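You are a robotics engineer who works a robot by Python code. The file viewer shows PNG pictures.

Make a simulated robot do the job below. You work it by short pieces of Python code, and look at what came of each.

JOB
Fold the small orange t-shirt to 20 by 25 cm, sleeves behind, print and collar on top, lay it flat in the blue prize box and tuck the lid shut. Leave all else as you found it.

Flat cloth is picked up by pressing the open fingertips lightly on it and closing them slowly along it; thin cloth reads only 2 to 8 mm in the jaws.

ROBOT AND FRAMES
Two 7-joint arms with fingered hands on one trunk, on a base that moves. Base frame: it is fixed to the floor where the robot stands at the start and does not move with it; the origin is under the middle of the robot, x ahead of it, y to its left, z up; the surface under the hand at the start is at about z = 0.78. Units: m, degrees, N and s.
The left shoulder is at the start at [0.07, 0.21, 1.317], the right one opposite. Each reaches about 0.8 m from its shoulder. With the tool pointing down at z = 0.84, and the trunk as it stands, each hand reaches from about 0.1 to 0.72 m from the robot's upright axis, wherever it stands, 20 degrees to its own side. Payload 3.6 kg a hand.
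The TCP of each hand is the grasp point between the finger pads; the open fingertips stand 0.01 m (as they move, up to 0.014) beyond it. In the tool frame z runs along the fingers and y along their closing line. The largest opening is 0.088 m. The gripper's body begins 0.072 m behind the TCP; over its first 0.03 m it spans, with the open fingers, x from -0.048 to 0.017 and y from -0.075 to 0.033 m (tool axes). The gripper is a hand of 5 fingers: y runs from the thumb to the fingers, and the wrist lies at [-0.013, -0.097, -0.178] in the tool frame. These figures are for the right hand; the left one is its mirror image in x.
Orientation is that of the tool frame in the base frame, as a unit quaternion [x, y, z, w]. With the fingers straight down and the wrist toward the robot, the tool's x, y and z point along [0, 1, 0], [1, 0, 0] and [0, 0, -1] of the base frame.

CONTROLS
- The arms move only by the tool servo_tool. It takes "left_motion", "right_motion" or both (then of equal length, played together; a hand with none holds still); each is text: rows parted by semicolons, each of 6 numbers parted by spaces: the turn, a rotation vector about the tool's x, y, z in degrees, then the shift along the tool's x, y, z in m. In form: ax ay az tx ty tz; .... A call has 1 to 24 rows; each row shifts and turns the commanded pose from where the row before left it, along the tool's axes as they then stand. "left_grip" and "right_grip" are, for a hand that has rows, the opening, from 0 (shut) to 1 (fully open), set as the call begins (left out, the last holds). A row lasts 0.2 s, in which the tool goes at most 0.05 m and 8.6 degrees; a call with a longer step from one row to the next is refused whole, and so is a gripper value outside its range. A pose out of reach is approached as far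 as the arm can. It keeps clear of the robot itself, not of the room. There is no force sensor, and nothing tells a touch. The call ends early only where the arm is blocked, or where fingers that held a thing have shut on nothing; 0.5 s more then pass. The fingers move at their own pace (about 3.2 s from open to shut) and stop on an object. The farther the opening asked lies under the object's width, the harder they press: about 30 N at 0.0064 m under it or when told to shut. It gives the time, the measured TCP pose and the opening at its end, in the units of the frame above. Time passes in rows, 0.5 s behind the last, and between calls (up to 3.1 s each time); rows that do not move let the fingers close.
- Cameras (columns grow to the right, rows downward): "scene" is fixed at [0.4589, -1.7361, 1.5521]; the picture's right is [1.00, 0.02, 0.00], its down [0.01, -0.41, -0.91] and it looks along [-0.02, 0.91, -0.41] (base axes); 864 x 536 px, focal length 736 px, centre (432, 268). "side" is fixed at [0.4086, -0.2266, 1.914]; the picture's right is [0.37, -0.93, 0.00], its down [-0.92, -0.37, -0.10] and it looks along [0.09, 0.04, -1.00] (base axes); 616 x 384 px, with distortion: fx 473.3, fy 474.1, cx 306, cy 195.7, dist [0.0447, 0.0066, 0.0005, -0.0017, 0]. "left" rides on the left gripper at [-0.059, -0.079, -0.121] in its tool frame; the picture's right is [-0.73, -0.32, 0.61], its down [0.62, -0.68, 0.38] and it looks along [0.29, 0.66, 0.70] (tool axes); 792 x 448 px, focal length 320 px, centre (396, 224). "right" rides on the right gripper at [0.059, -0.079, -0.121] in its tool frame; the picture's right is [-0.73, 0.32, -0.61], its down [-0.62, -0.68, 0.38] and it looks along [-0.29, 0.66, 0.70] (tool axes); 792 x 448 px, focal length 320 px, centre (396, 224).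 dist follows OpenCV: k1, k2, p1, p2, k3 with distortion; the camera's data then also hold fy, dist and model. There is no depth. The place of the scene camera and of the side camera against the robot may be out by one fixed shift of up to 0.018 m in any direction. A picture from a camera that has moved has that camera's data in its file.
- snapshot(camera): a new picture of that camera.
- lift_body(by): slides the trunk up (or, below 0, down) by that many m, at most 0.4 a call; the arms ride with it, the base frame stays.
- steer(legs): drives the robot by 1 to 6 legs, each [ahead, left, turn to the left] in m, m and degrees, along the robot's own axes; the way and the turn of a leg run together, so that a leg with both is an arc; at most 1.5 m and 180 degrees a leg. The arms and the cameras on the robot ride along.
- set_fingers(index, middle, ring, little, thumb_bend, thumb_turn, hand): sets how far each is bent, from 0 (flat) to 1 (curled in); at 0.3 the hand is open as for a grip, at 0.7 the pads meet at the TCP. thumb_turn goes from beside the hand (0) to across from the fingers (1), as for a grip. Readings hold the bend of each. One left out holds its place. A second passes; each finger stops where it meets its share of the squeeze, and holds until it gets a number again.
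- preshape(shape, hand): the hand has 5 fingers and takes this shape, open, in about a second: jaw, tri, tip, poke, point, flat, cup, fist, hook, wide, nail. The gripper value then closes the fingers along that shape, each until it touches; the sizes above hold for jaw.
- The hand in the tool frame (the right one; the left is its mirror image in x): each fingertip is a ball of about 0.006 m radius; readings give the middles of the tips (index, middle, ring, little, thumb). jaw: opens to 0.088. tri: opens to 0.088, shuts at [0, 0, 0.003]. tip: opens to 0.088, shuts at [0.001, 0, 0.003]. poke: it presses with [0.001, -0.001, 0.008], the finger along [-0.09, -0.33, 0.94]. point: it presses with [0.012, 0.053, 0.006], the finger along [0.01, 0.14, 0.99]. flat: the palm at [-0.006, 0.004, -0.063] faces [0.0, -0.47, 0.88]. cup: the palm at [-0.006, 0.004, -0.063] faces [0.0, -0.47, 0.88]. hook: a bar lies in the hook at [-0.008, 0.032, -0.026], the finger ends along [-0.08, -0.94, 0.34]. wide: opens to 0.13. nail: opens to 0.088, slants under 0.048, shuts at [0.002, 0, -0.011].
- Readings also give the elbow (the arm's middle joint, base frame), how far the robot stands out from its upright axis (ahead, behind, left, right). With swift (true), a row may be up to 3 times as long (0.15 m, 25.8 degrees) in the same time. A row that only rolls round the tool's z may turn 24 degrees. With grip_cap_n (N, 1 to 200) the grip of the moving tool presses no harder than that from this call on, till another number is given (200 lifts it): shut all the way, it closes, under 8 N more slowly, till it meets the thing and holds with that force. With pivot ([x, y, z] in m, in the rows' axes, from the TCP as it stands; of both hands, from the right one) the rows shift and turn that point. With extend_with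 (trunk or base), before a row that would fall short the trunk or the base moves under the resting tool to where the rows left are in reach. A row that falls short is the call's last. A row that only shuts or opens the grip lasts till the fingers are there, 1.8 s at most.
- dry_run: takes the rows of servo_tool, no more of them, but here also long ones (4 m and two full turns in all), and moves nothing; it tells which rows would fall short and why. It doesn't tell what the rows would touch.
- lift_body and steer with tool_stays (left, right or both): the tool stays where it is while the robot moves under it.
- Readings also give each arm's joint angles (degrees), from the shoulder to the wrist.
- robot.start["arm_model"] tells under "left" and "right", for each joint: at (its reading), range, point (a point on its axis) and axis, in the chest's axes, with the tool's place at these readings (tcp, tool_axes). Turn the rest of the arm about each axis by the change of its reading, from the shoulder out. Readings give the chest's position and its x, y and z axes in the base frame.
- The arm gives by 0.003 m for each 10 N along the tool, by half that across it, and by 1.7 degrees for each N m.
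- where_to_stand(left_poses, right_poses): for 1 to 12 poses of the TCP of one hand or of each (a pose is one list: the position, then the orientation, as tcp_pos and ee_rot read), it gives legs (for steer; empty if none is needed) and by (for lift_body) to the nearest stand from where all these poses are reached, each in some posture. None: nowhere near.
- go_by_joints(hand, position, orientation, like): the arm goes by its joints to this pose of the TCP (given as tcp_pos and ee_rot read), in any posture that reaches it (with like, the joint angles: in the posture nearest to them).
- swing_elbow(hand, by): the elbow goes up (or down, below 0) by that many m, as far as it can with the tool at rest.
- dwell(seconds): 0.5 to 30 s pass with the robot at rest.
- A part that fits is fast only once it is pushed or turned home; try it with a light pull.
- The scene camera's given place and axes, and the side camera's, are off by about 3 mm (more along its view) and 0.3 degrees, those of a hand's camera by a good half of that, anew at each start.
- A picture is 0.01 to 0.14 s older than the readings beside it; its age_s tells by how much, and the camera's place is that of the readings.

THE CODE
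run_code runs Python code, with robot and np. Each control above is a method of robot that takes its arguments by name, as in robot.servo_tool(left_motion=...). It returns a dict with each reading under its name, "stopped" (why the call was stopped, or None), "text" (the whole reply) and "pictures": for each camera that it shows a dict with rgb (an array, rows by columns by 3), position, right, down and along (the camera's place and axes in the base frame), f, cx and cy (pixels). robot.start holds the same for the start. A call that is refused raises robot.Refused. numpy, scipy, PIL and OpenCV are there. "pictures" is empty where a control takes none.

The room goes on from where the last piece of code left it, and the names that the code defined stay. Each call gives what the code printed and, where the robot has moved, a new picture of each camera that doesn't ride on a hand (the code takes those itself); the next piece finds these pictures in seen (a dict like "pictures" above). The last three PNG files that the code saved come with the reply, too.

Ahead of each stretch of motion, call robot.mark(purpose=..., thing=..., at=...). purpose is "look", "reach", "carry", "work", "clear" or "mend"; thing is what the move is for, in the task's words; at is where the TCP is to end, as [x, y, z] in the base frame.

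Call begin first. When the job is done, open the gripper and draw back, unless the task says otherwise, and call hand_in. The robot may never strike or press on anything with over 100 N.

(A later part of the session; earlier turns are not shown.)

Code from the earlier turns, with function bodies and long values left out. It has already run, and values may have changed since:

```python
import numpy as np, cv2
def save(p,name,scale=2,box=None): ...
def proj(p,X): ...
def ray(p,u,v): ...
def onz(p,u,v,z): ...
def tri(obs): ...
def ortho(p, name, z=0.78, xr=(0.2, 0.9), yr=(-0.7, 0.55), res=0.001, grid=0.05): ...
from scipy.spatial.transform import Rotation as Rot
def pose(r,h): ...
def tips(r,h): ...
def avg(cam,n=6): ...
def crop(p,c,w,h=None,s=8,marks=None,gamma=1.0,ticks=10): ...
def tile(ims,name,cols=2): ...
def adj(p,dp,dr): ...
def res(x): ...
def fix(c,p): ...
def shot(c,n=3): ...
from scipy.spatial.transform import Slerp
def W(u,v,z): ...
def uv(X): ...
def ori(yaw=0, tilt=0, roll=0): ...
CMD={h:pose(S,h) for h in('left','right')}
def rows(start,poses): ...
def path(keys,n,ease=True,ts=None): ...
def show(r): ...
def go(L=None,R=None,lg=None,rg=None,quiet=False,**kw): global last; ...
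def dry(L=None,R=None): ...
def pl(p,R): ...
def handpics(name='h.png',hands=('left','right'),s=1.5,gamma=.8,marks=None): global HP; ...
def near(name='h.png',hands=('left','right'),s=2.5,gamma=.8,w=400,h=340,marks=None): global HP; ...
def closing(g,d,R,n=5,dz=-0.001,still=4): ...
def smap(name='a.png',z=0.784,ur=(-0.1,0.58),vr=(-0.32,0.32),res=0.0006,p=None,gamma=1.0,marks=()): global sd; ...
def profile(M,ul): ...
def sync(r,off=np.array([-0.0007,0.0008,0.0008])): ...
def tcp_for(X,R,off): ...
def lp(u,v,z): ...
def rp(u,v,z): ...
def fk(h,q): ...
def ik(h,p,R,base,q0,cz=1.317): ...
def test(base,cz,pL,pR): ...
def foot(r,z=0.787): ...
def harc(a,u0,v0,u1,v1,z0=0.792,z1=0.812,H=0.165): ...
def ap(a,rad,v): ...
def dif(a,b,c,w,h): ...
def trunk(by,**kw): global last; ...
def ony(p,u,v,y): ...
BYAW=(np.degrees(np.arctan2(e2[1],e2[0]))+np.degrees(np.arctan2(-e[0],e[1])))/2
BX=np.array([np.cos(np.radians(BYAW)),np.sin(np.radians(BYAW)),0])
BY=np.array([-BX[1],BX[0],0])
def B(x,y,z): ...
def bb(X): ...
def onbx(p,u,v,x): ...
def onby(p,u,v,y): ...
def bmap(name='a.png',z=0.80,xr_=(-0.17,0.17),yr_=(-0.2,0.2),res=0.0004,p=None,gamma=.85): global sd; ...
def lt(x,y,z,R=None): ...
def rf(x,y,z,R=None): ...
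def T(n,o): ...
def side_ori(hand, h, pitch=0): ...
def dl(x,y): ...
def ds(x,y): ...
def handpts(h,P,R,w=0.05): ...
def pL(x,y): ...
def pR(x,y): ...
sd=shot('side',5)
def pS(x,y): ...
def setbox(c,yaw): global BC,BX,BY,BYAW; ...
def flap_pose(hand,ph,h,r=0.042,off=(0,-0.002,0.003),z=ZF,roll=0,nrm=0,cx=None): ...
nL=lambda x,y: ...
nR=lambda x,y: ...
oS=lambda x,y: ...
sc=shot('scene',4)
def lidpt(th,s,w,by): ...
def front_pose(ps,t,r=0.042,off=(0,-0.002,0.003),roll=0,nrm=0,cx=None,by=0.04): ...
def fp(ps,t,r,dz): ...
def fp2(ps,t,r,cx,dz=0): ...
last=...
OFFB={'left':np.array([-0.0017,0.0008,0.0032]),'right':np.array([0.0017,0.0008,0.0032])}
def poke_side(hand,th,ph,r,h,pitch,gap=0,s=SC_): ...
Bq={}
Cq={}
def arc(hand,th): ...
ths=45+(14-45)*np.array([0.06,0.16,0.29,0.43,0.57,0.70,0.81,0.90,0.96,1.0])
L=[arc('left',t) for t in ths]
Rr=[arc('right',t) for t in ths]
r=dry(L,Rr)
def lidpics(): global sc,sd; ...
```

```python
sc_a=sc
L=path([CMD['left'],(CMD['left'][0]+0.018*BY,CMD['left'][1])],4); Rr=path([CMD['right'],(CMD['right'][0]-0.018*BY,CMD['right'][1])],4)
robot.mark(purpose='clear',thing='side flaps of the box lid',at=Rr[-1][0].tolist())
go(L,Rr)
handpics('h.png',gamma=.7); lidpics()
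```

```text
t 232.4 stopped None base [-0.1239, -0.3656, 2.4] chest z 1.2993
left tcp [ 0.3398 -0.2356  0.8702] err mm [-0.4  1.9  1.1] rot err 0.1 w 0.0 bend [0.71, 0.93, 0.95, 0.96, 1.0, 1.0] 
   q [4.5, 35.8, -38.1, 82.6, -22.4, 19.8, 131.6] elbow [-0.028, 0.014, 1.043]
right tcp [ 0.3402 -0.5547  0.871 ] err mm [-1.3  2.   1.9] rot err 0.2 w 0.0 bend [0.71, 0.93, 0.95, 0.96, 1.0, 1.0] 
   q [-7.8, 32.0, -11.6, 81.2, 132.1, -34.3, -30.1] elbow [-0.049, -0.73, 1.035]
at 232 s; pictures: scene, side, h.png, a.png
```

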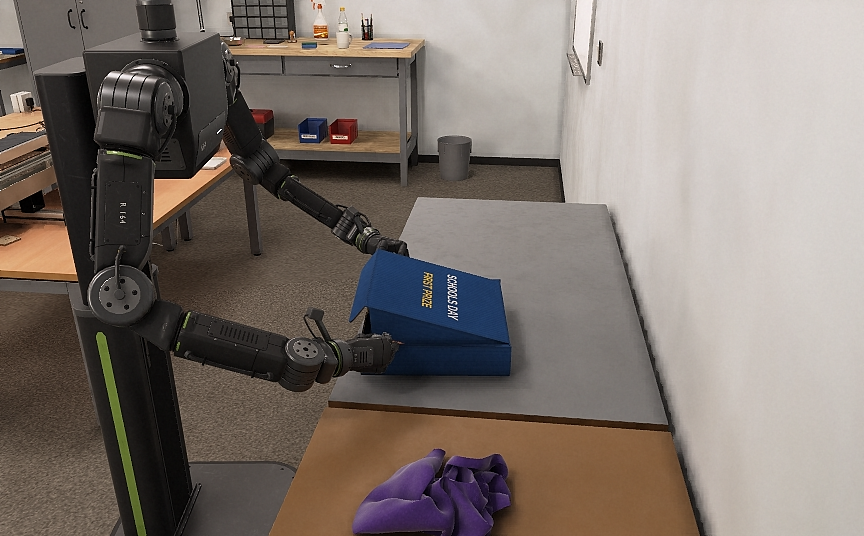

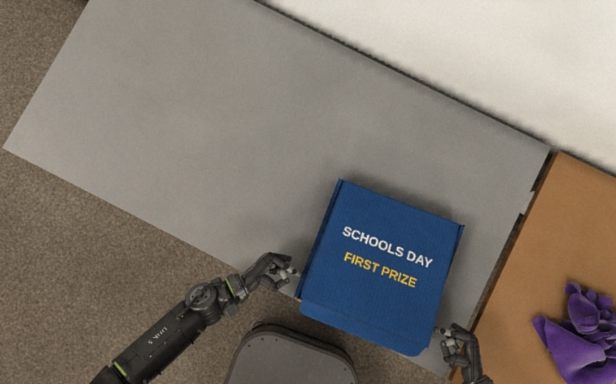

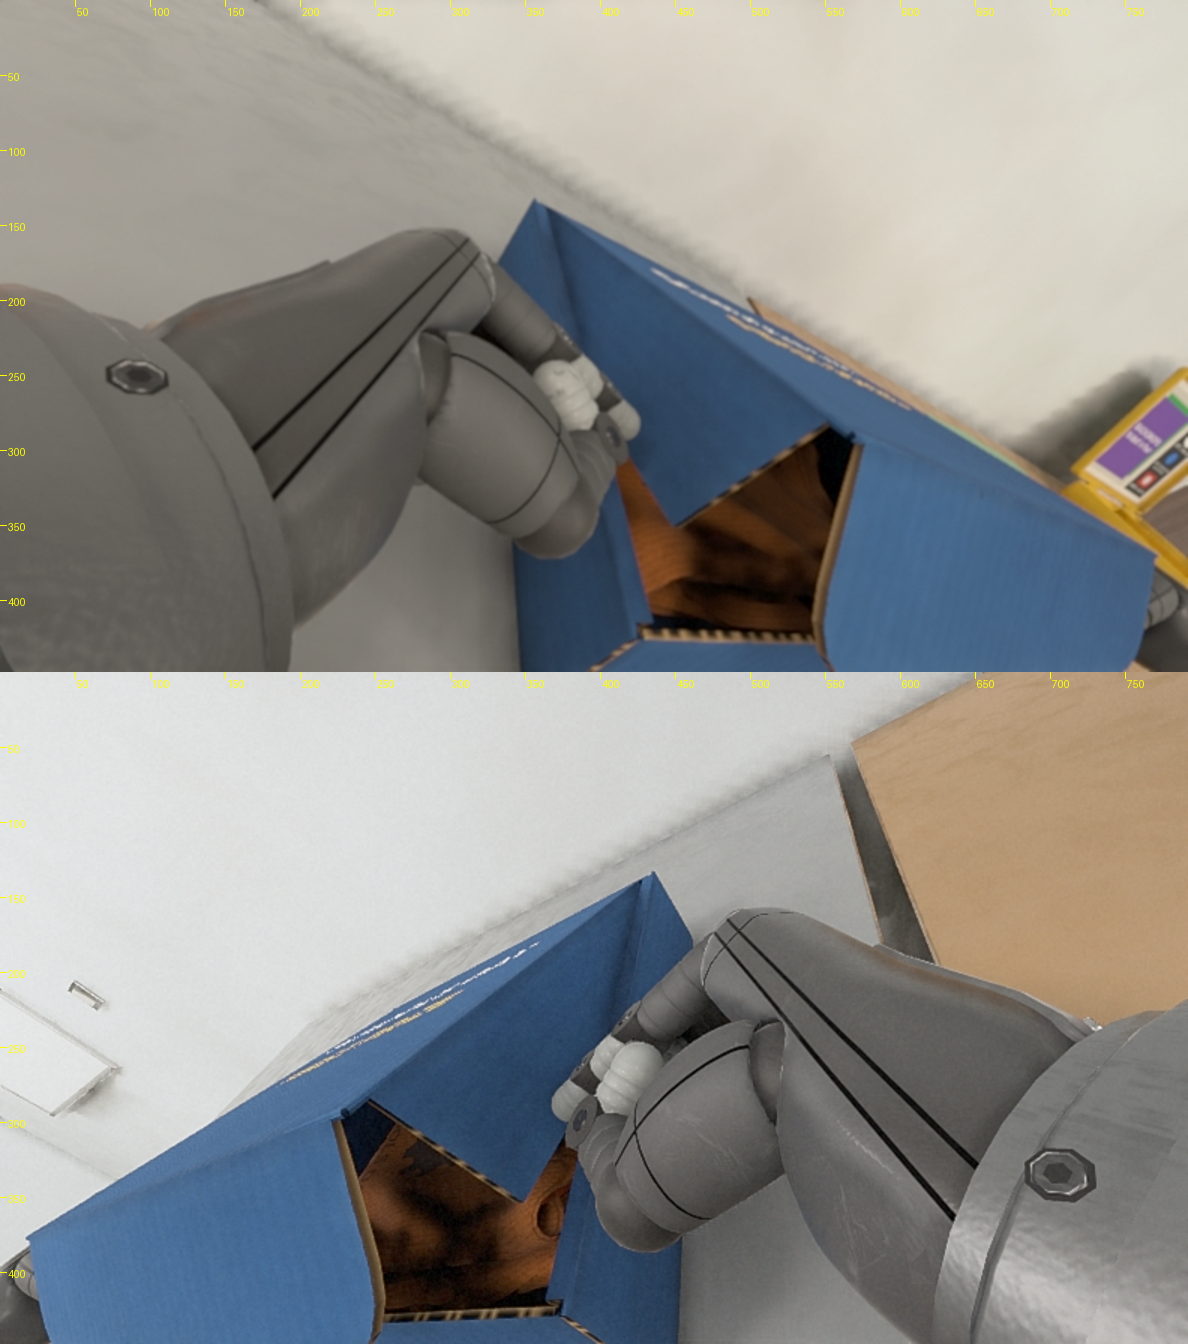

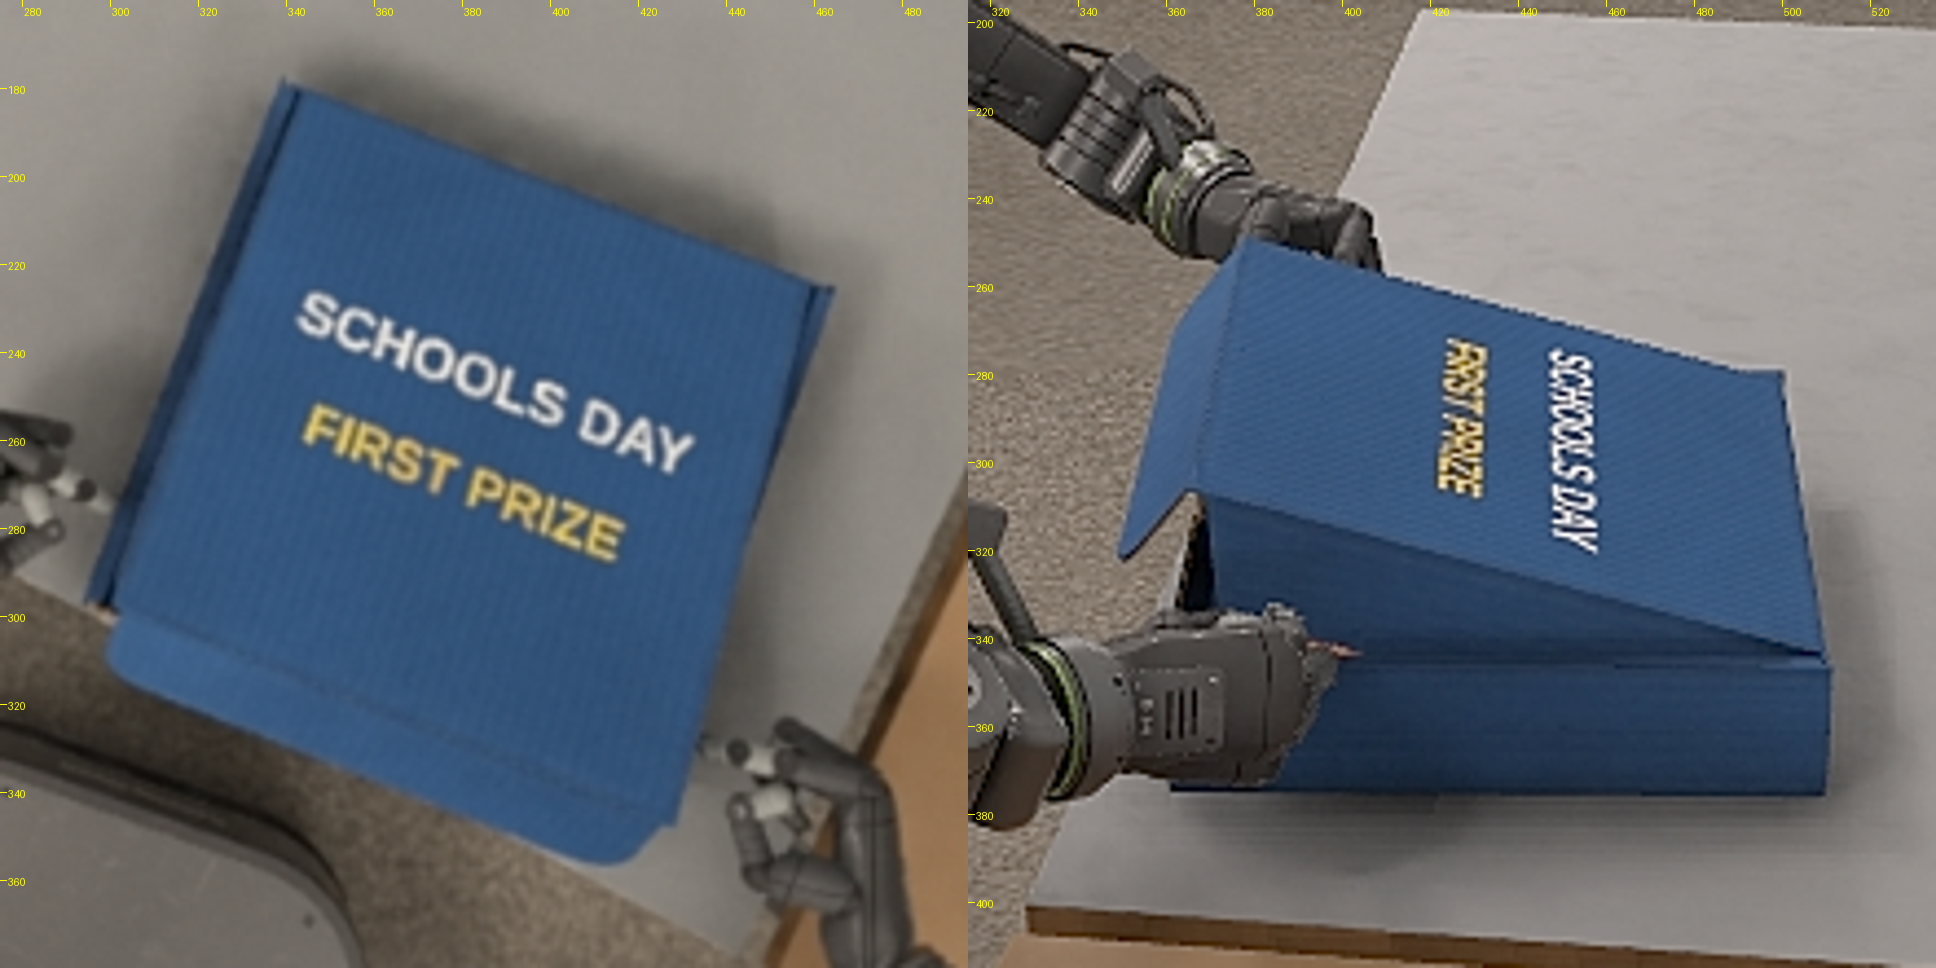

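```python
hl,hr=HP['left'],HP['right']
oS=lambda x,y:(sd,275+x/4.4,160+y/4.4); cS=lambda x,y:(sc,315+(x-968)/4.4,195+y/4.4)
T('L crease',[pL(853,434),pR(27,1238),cS(1246,238)])
T('R crease',[pL(1157,555),pR(345,1111),cS(1198,491)])
T('L wall corner',[pL(640,632),oS(90,604)])
T('hinge L',[pL(535,200),oS(284,77),cS(1785,371)])
T('hinge R',[pR(653,872),oS(836,287),cS(1831,668)])
print('front wall top (from left cam)',[bb(onz(*pL(x,y),0.846)).round(4) for x,y in ((660,633),(800,636))])
print('front wall top (from right cam)',[bb(onz(*pR(x,y),0.846)).round(4) for x,y in ((395,1314),(540,1309))])
print('flap tip',onby(*cS(1122,559),-0.105).round(4), [bb(onz(*oS(x,y),0.873)).round(4) for x,y in ((200,716),(520,840))])
```

```text
L crease [-0.129  0.138  0.923] [[-0.5, 0.7], [1.5, -1.0], [-0.3, -0.3]]
R crease [-0.126 -0.136  0.922] [[-2.2, -0.4], [0.3, -2.3], [-0.7, -0.2]]
L wall corner [-0.141  0.146  0.846] [[0.7, 0.9], [-0.0, -0.2]]
hinge L [0.141 0.15  0.845] [[-0.8, -1.0], [0.4, -0.0], [-0.3, 0.2]]
hinge R [ 0.143 -0.148  0.846] [[-0.8, 1.2], [0.6, 0.3], [0.4, -0.1]]
front wall top (from left cam) [array([-0.1409,  0.1389,  0.846 ]), array([-0.1399,  0.0738,  0.846 ])]
front wall top (from right cam) [array([-0.1403, -0.0765,  0.846 ]), array([-0.1405, -0.1423,  0.846 ])]
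flap tip [-0.1626 -0.105   0.8727] [array([-0.1685,  0.0777,  0.873 ]), array([-0.1659, -0.0858,  0.873 ])]
at 232 s; pictures: none, as the robot has not moved
```

```python
HX,HZ,LL=0.141,0.8465,0.2785
OFFB['right']=np.array([0.0028,0.0005,0.0037])
ERR=np.array([-0.0008,0.002,0.0014])
def top_pose(th,s,by,R,gap=0,hand='right'):
    return (lidpt(th,s,-(0.0075+gap),by)-ERR-R.apply(OFFB[hand]),R)
def tuck_pose(th,ps,r,R,gap=0,by=0.0,dx=0):
    c=lidpt(th,LL,0,by); a=np.radians(ps-th); d=-np.cos(a)*BX+np.array([0,0,-np.sin(a)]); n=-np.sin(a)*BX+np.array([0,0,np.cos(a)])
    return (c+r*d+(0.0075+gap)*n+dx*BX-ERR-R.apply(OFFB['left']),R)
POKE=np.array([[0.002,0.001,0.003,0.006],[0.006,0.015,-0.02,0.008],[-0.009,0.026,-0.018,0.009],[-0.023,0.024,-0.022,0.009],[-0.038,0.02,-0.03,0.009],[-0.009,0.0,-0.026,0.008],[-0.032,-0.003,-0.036,0.008],[0.005,-0.02,-0.021,0.009],[0.005,-0.036,-0.038,0.012],[0.008,0.025,-0.06,0.012],[-0.038,0.02,-0.065,0.012],[-0.013,-0.045,-0.09,0.035],[0.059,-0.079,-0.121,0.02],[-0.013,-0.097,-0.178,0.05]])
def boxcloud(th,ps):
    g=np.linspace(0,1,40); pts=[]
    for y in np.linspace(-0.137,0.137,40):
        pts+=[lidpt(th,LL*u,0,y) for u in g]
        c=lidpt(th,LL,0,y); a=np.radians(ps-th); pts+=[c+0.056*u*(-np.cos(a)*BX+np.array([0,0,-np.sin(a)])) for u in np.linspace(0,1,9)]
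        pts+=[B(-0.141,y,z) for z in np.linspace(0.78,0.846,9)]
    for sg in (1,-1):
        for u in g:
            pts+=[B(-0.142+0.284*u,sg*0.148,z) for z in np.linspace(0.78,0.846,9)]+[lidpt(th,LL*u,w,sg*0.137) for w in (0.015,0.03,0.045)]
    return np.array(pts)
from scipy.spatial import cKDTree
def clear(hand,PP,tree):
    out=[]
    for p,R in PP:
        q=POKE[:,:3]*[1 if hand=='right' else -1,1,1]; d=tree.query(p+ERR+R.apply(q))[0]-POKE[:,3]-0.0015
        out.append((round(d[0]*1000),round(d[1:].min()*1000),int(d[1:].argmin()+1)))
    return out
tree=cKDTree(boxcloud(15.5,66.5))
RT=ori(BYAW+52,15,0); RP=ori(BYAW-12,68,0)
preR=top_pose(15.5,0.088,-0.015,RT,gap=0.008); preL=tuck_pose(15.5,66.5,0.035,RP,gap=0.010)
p0,R0=CMD['left']; S=Slerp([0,1],Rot.from_quat([R0.as_quat(),RP.as_quat()]))
L=path([(p0,R0),(B(-0.165,0.172,0.895),S(0.28)),(B(-0.205,0.10,0.912),S(0.6)),(B(-0.19,0.02,0.912),S(0.9)),preL],20,ts=[0,1.5,3,4.4,5.3])
p0,R0=CMD['right']; S=Slerp([0,1],Rot.from_quat([R0.as_quat(),RT.as_quat()]))
Rr=path([(p0,R0),(B(-0.055,-0.168,0.925),S(0.3)),(B(0.02,-0.09,0.935),S(0.68)),(B(0.055,-0.022,0.905),S(0.95)),preR],20,ts=[0,1.5,3.1,4.5,5.3])
print(bb(preL[0]).round(3),bb(preR[0]).round(3))
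print('L',clear('left',L,tree)); print('R',clear('right',Rr,tree))
r=dry(L,Rr)
```

```text
[-0.165  0.     0.904] [ 0.062 -0.02   0.887]
L [(17, 31, 7), (20, 34, 7), (23, 36, 7), (25, 38, 7), (26, 42, 7), (27, 47, 1), (30, 50, 1), (31, 48, 2), (35, 44, 2), (44, 46, 3), (47, 49, 3), (46, 52, 4), (44, 53, 3), (40, 54, 3), (37, 54, 3), (33, 50, 7), (28, 44, 7), (22, 37, 7), (16, 30, 7), (11, 25, 7)]
R [(14, 29, 7), (16, 31, 7), (17, 33, 7), (18, 34, 7), (21, 37, 7), (26, 42, 7), (29, 44, 7), (29, 42, 7), (34, 40, 7), (40, 44, 7), (44, 50, 7), (46, 52, 7), (42, 49, 7), (36, 44, 7), (30, 38, 7), (24, 33, 7), (20, 29, 7), (16, 25, 7), (13, 21, 7), (9, 18, 7)]
every row is in reach
left fingertips at the last pose, as now bent (base frame): [[0.267, -0.396, 0.903], [0.232, -0.378, 0.916], [0.226, -0.363, 0.917], [0.223, -0.352, 0.918], [0.233, -0.392, 0.915]]
right fingertips at the last pose, as now bent (base frame): [[0.493, -0.411, 0.886], [0.492, -0.428, 0.926], [0.5, -0.44, 0.932], [0.506, -0.448, 0.937], [0.483, -0.418, 0.921]]
at 232 s; pictures: scene, side
```

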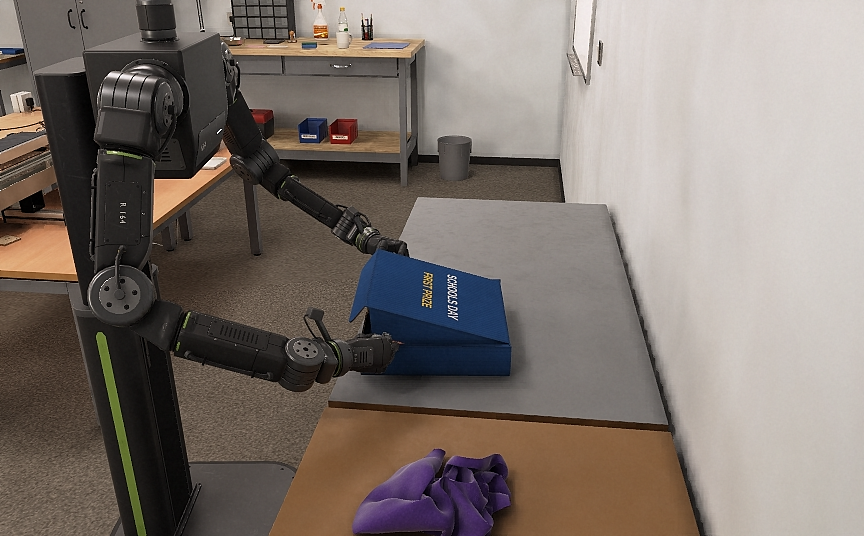

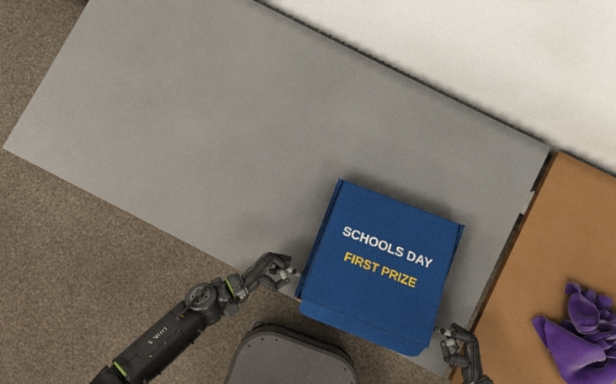

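```python
robot.mark(purpose='reach',thing='front tuck flap and top of the box lid',at=L[-1][0].tolist())
go(L,Rr)
for h in ('left','right'): print(bb(tips(last,h)[0]).round(4))
handpics('h.png',gamma=.7); lidpics()
```

```text
t 238.1 stopped None base [-0.1239, -0.3656, 2.4] chest z 1.3001
left tcp [ 0.2663 -0.3945  0.9048] err mm [-0.2  0.6  1. ] rot err 0.3 w 0.0 bend [0.72, 0.93, 0.95, 0.96, 1.0, 1.0] 
   q [-7.5, 10.3, -55.4, 85.7, 54.0, 52.4, -53.8] elbow [-0.089, -0.122, 0.995]
right tcp [ 0.494  -0.4133  0.8884] err mm [-0.1  1.   1.4] rot err 0.3 w 0.0 bend [0.71, 0.93, 0.95, 0.96, 1.0, 1.0] 
   q [42.1, 23.7, -53.3, 65.3, 73.5, -35.0, -35.6] elbow [0.164, -0.666, 1.097]
[-0.166  -0.0019  0.9014]
[ 0.0608 -0.0171  0.8856]
at 238 s; pictures: scene, side, h.png, a.png
```

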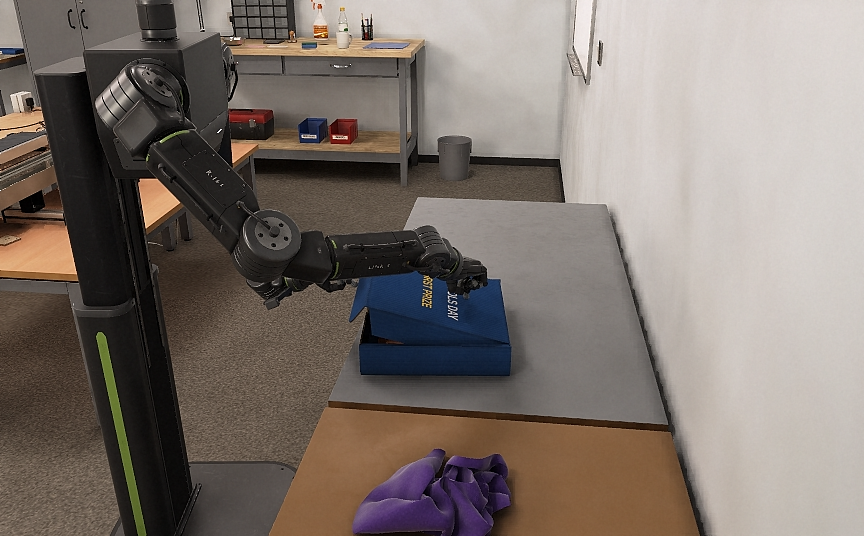

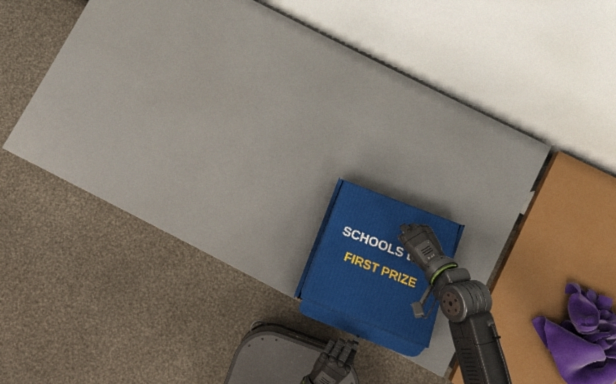

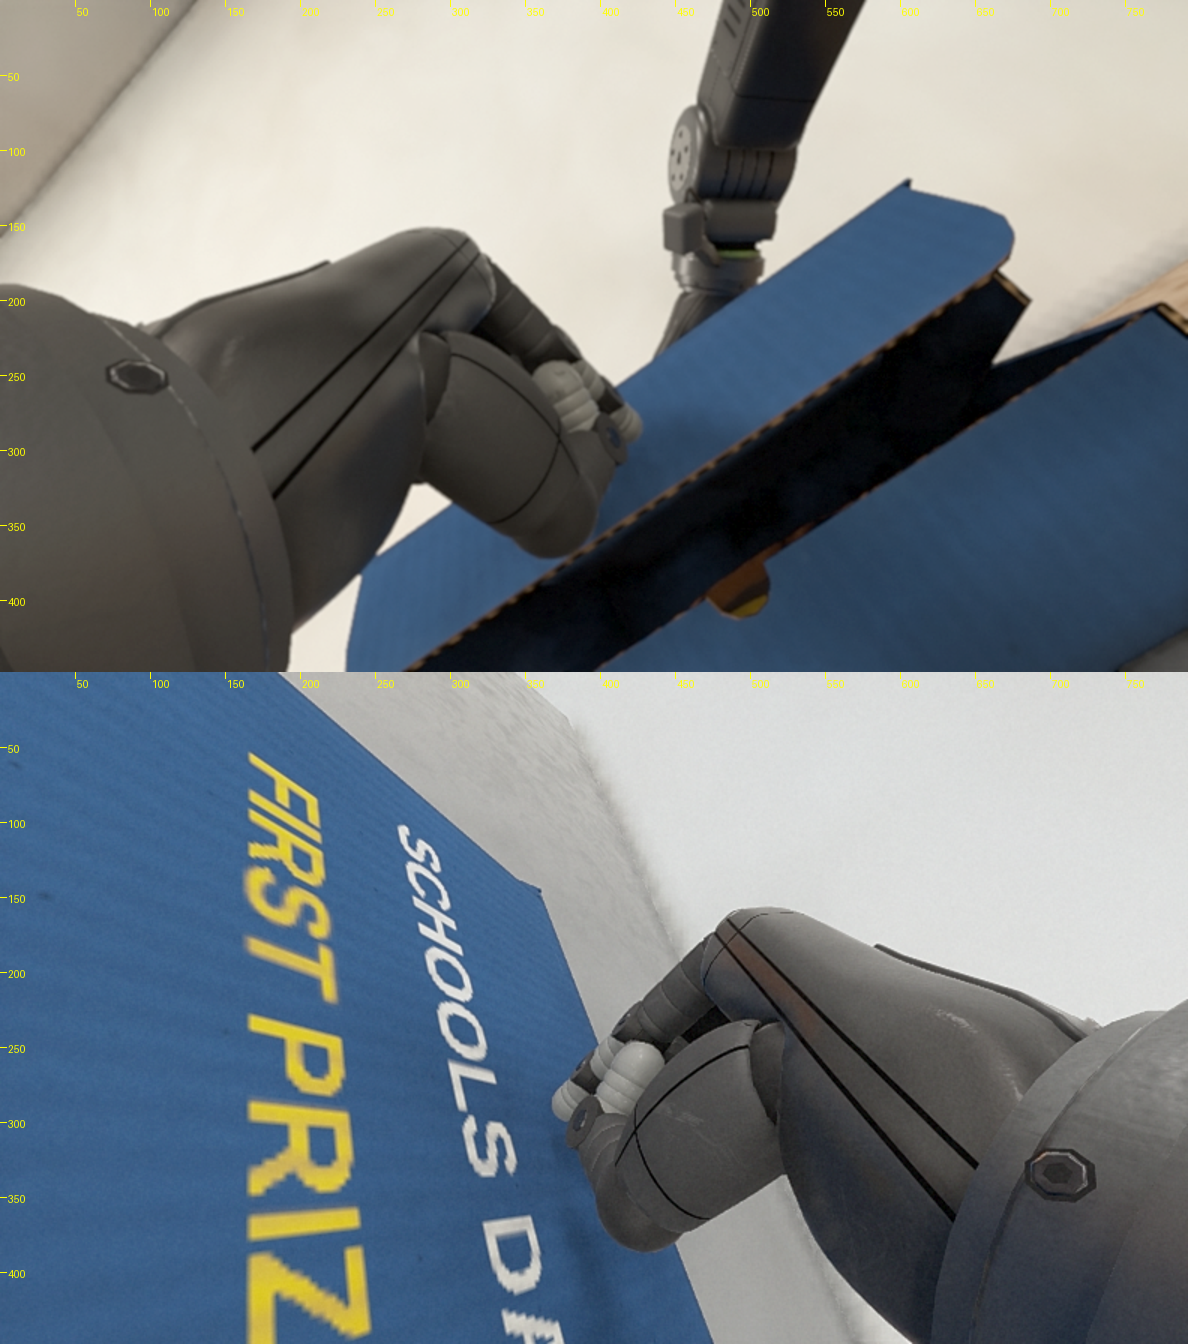

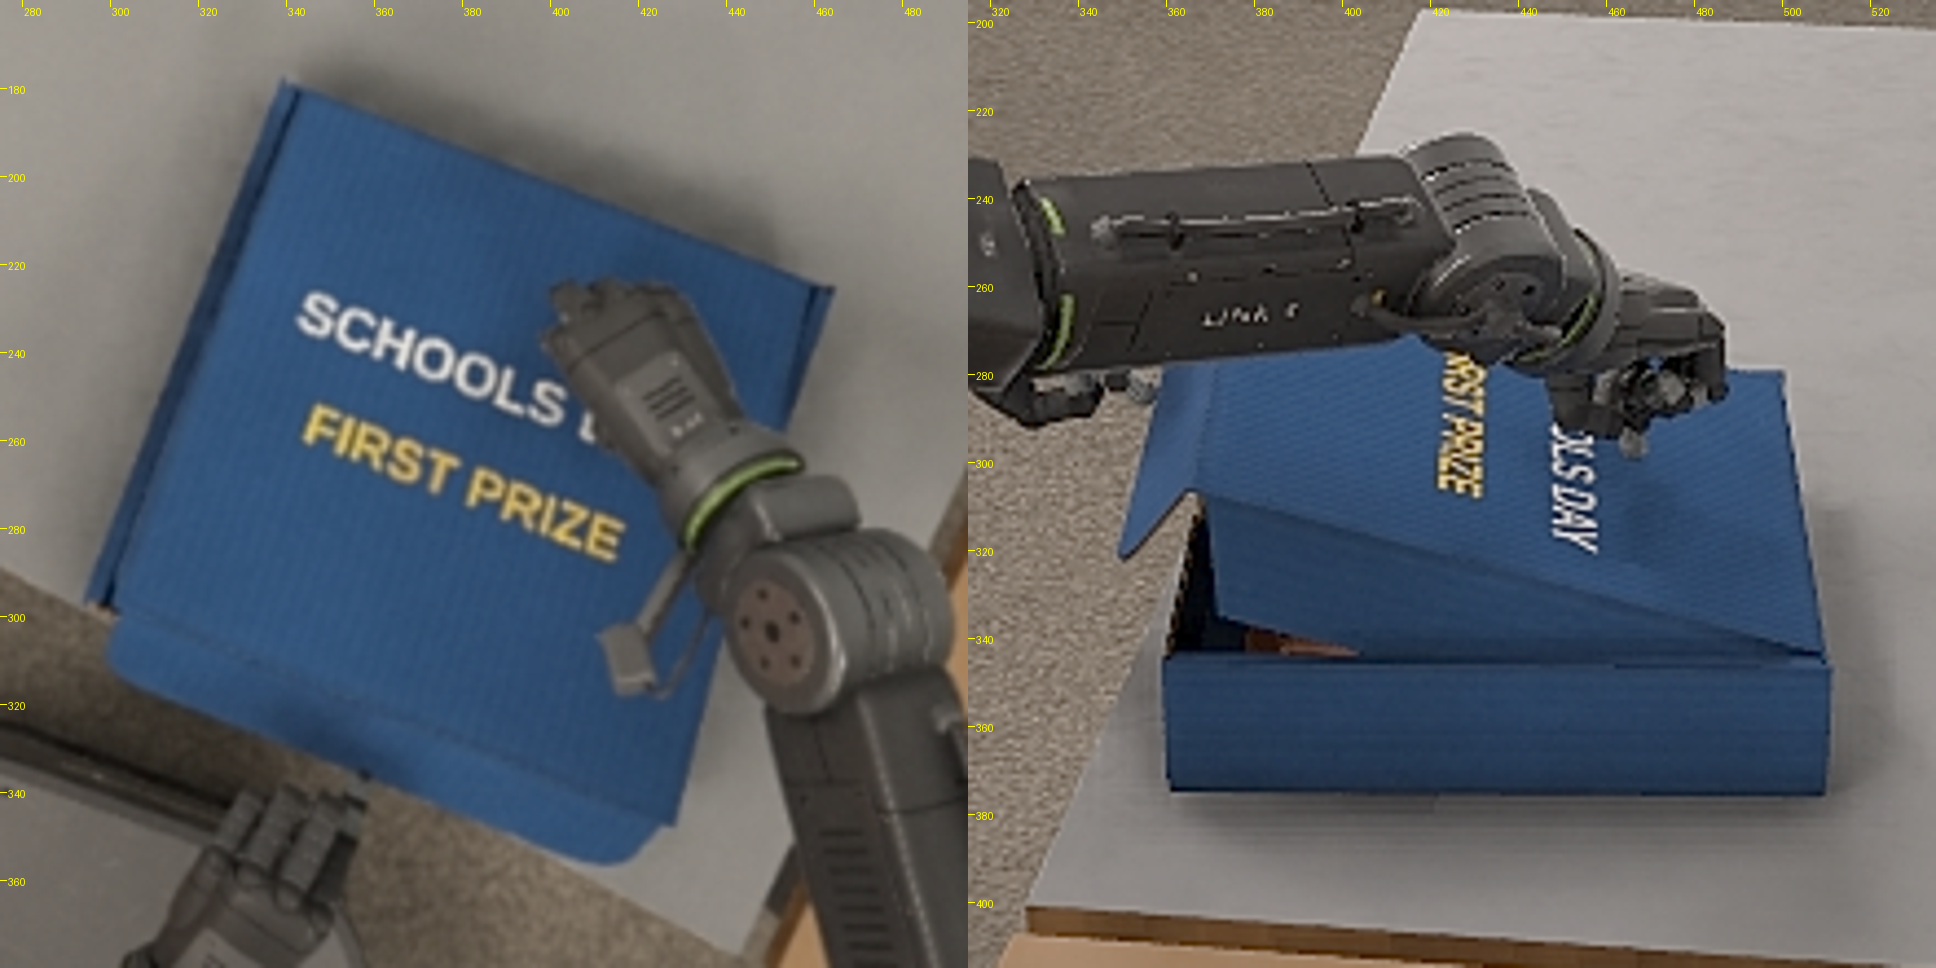

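```python
Rr=path([CMD['right'],top_pose(15.5,0.088,-0.015,RT,gap=0.001),top_pose(13.3,0.088,-0.015,RT)],5,ts=[0,1,2])
L=path([CMD['left'],tuck_pose(14.5,66.5,0.035,RP,gap=0.004)],5)
robot.mark(purpose='work',thing='box lid (tuck its front flap in behind the front wall)',at=tuck_pose(8,102,0.031,RP)[0].tolist())
go(L,Rr)
def front_state():
    global sc
    sc=shot('scene',5)
    mk=[lidpt(t,LL,-0.0015,-0.136) for t in (0,4,8,10,12,14,16)]
    hp=shot('left')
    tile([crop(sc,(385,335),100,100,s=8,gamma=.6,ticks=10,marks=proj(sc,mk)),crop(hp,(560,260),464,376,s=2.13,gamma=.6,ticks=50,marks=proj(hp,mk))],'d.png')
    for h in ('left','right'): print(bb(tips(last,h)[0]).round(4))
front_state()
```

```text
t 239.5 stopped None base [-0.1239, -0.3656, 2.4] chest z 1.3002
left tcp [ 0.2697 -0.3935  0.8959] err mm [-0.5  1.6  1.1] rot err 0.3 w 0.0 bend [0.72, 0.93, 0.95, 0.96, 1.0, 1.0] 
   q [-6.5, 9.9, -55.5, 83.1, 53.5, 53.3, -52.1] elbow [-0.084, -0.124, 0.994]
right tcp [ 0.4906 -0.4127  0.8789] err mm [-0.2  1.7  2.8] rot err 0.3 w 0.0 bend [0.71, 0.93, 0.95, 0.96, 1.0, 1.0] 
   q [41.2, 23.3, -53.2, 64.4, 74.0, -34.0, -37.0] elbow [0.161, -0.664, 1.093]
[-0.1626 -0.0009  0.8925]
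[ 0.0587 -0.0157  0.8766]
at 239 s; pictures: scene, side, d.png
```

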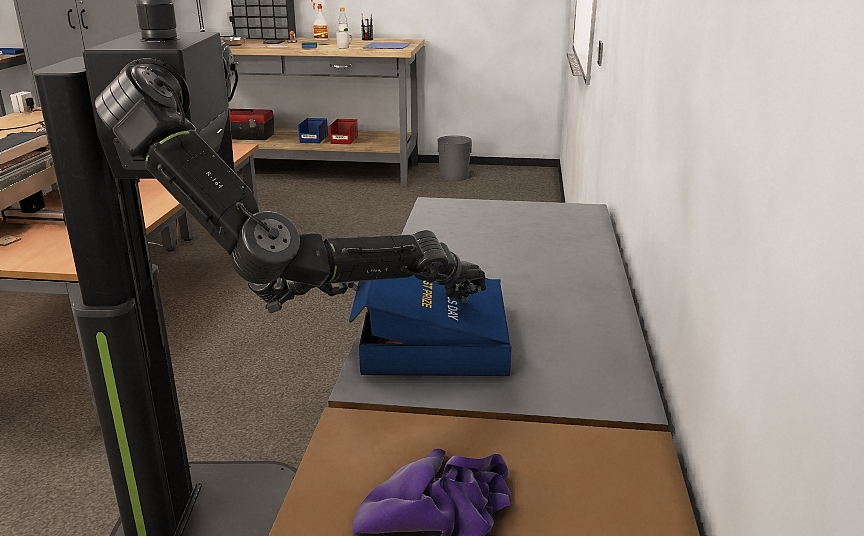

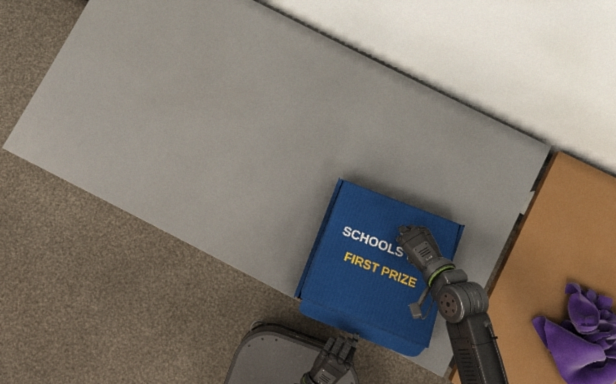

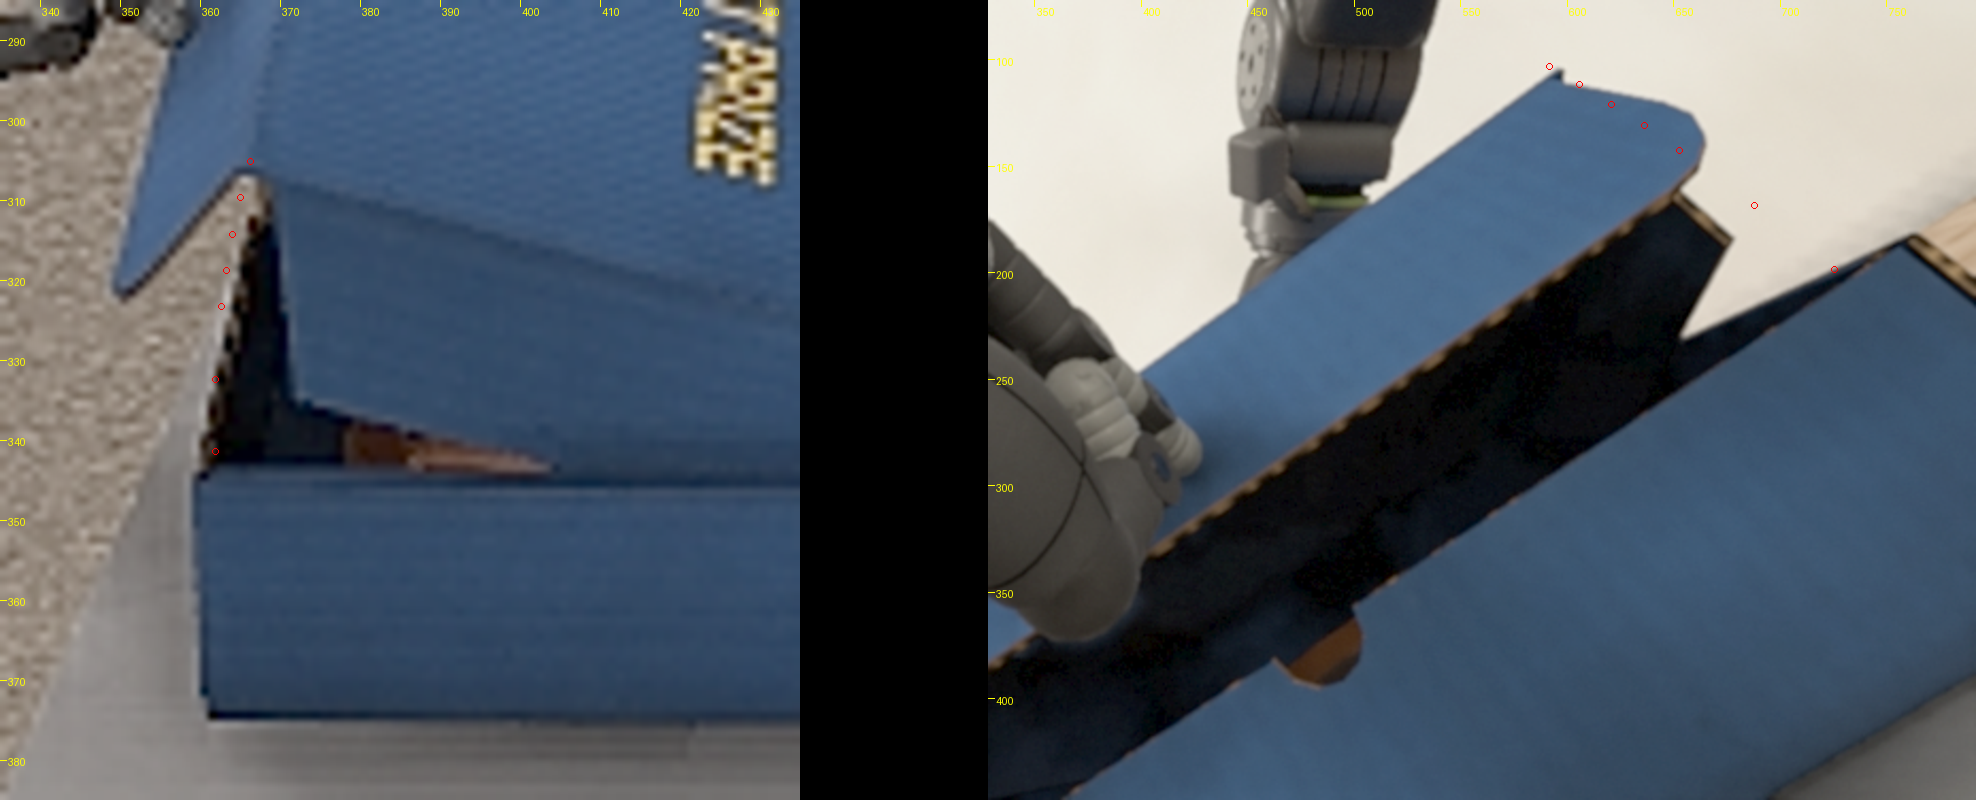

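```python
n=9
L=[tuck_pose(15.2-0.9*u,66.5+38*u,0.0365-0.004*u,RP,dx=0.001*u) for u in np.array([0.0,0.06,0.17,0.32,0.49,0.66,0.81,0.93,1.0])]
Rr=[top_pose(13.3-1.3*min(1,(i+1)/4),0.088,-0.015,RT) for i in range(n)]
print(bb(CMD['left'][0]).round(4),[bb(x[0]).round(3).tolist() for x in L])
r=dry(L,Rr)
if 'every row' in r['text']:
    go(L,Rr); front_state(); lidpics()
```

```text
[-1.613e-01  3.000e-04  8.948e-01] [[-0.158, 0.0, 0.895], [-0.157, 0.0, 0.894], [-0.155, 0.0, 0.891], [-0.152, 0.0, 0.889], [-0.149, 0.0, 0.886], [-0.145, 0.0, 0.884], [-0.142, 0.0, 0.883], [-0.139, 0.0, 0.882], [-0.137, 0.0, 0.882]]
every row is in reach
left fingertips at the last pose, as now bent (base frame): [[0.293, -0.396, 0.88], [0.259, -0.378, 0.895], [0.254, -0.363, 0.895], [0.251, -0.351, 0.896], [0.261, -0.391, 0.892]]
right fingertips at the last pose, as now bent (base frame): [[0.49, -0.41, 0.873], [0.488, -0.428, 0.913], [0.496, -0.44, 0.919], [0.502, -0.448, 0.924], [0.479, -0.418, 0.908]]
t 241.8 stopped None base [-0.1239, -0.3656, 2.4] chest z 1.3001
left tcp [ 0.2927 -0.3937  0.8833] err mm [-1.5  1.3  1.5] rot err 0.3 w 0.0 bend [0.71, 0.93, 0.95, 0.96, 1.0, 1.0] 
   q [-2.7, 7.9, -55.1, 76.8, 53.2, 53.8, -48.6] elbow [-0.063, -0.134, 0.993]
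right tcp [ 0.4899 -0.4131  0.8779] err mm [-0.3  1.3  3.7] rot err 0.2 w 0.0 bend [0.7, 0.93, 0.95, 0.96, 1.0, 1.0] 
   q [41.1, 23.2, -53.1, 64.1, 74.3, -33.8, -37.5] elbow [0.161, -0.664, 1.092]
[-0.1377 -0.0009  0.883 ]
[ 0.058  -0.0161  0.8756]
at 242 s; pictures: scene, side, d.png, a.png
```

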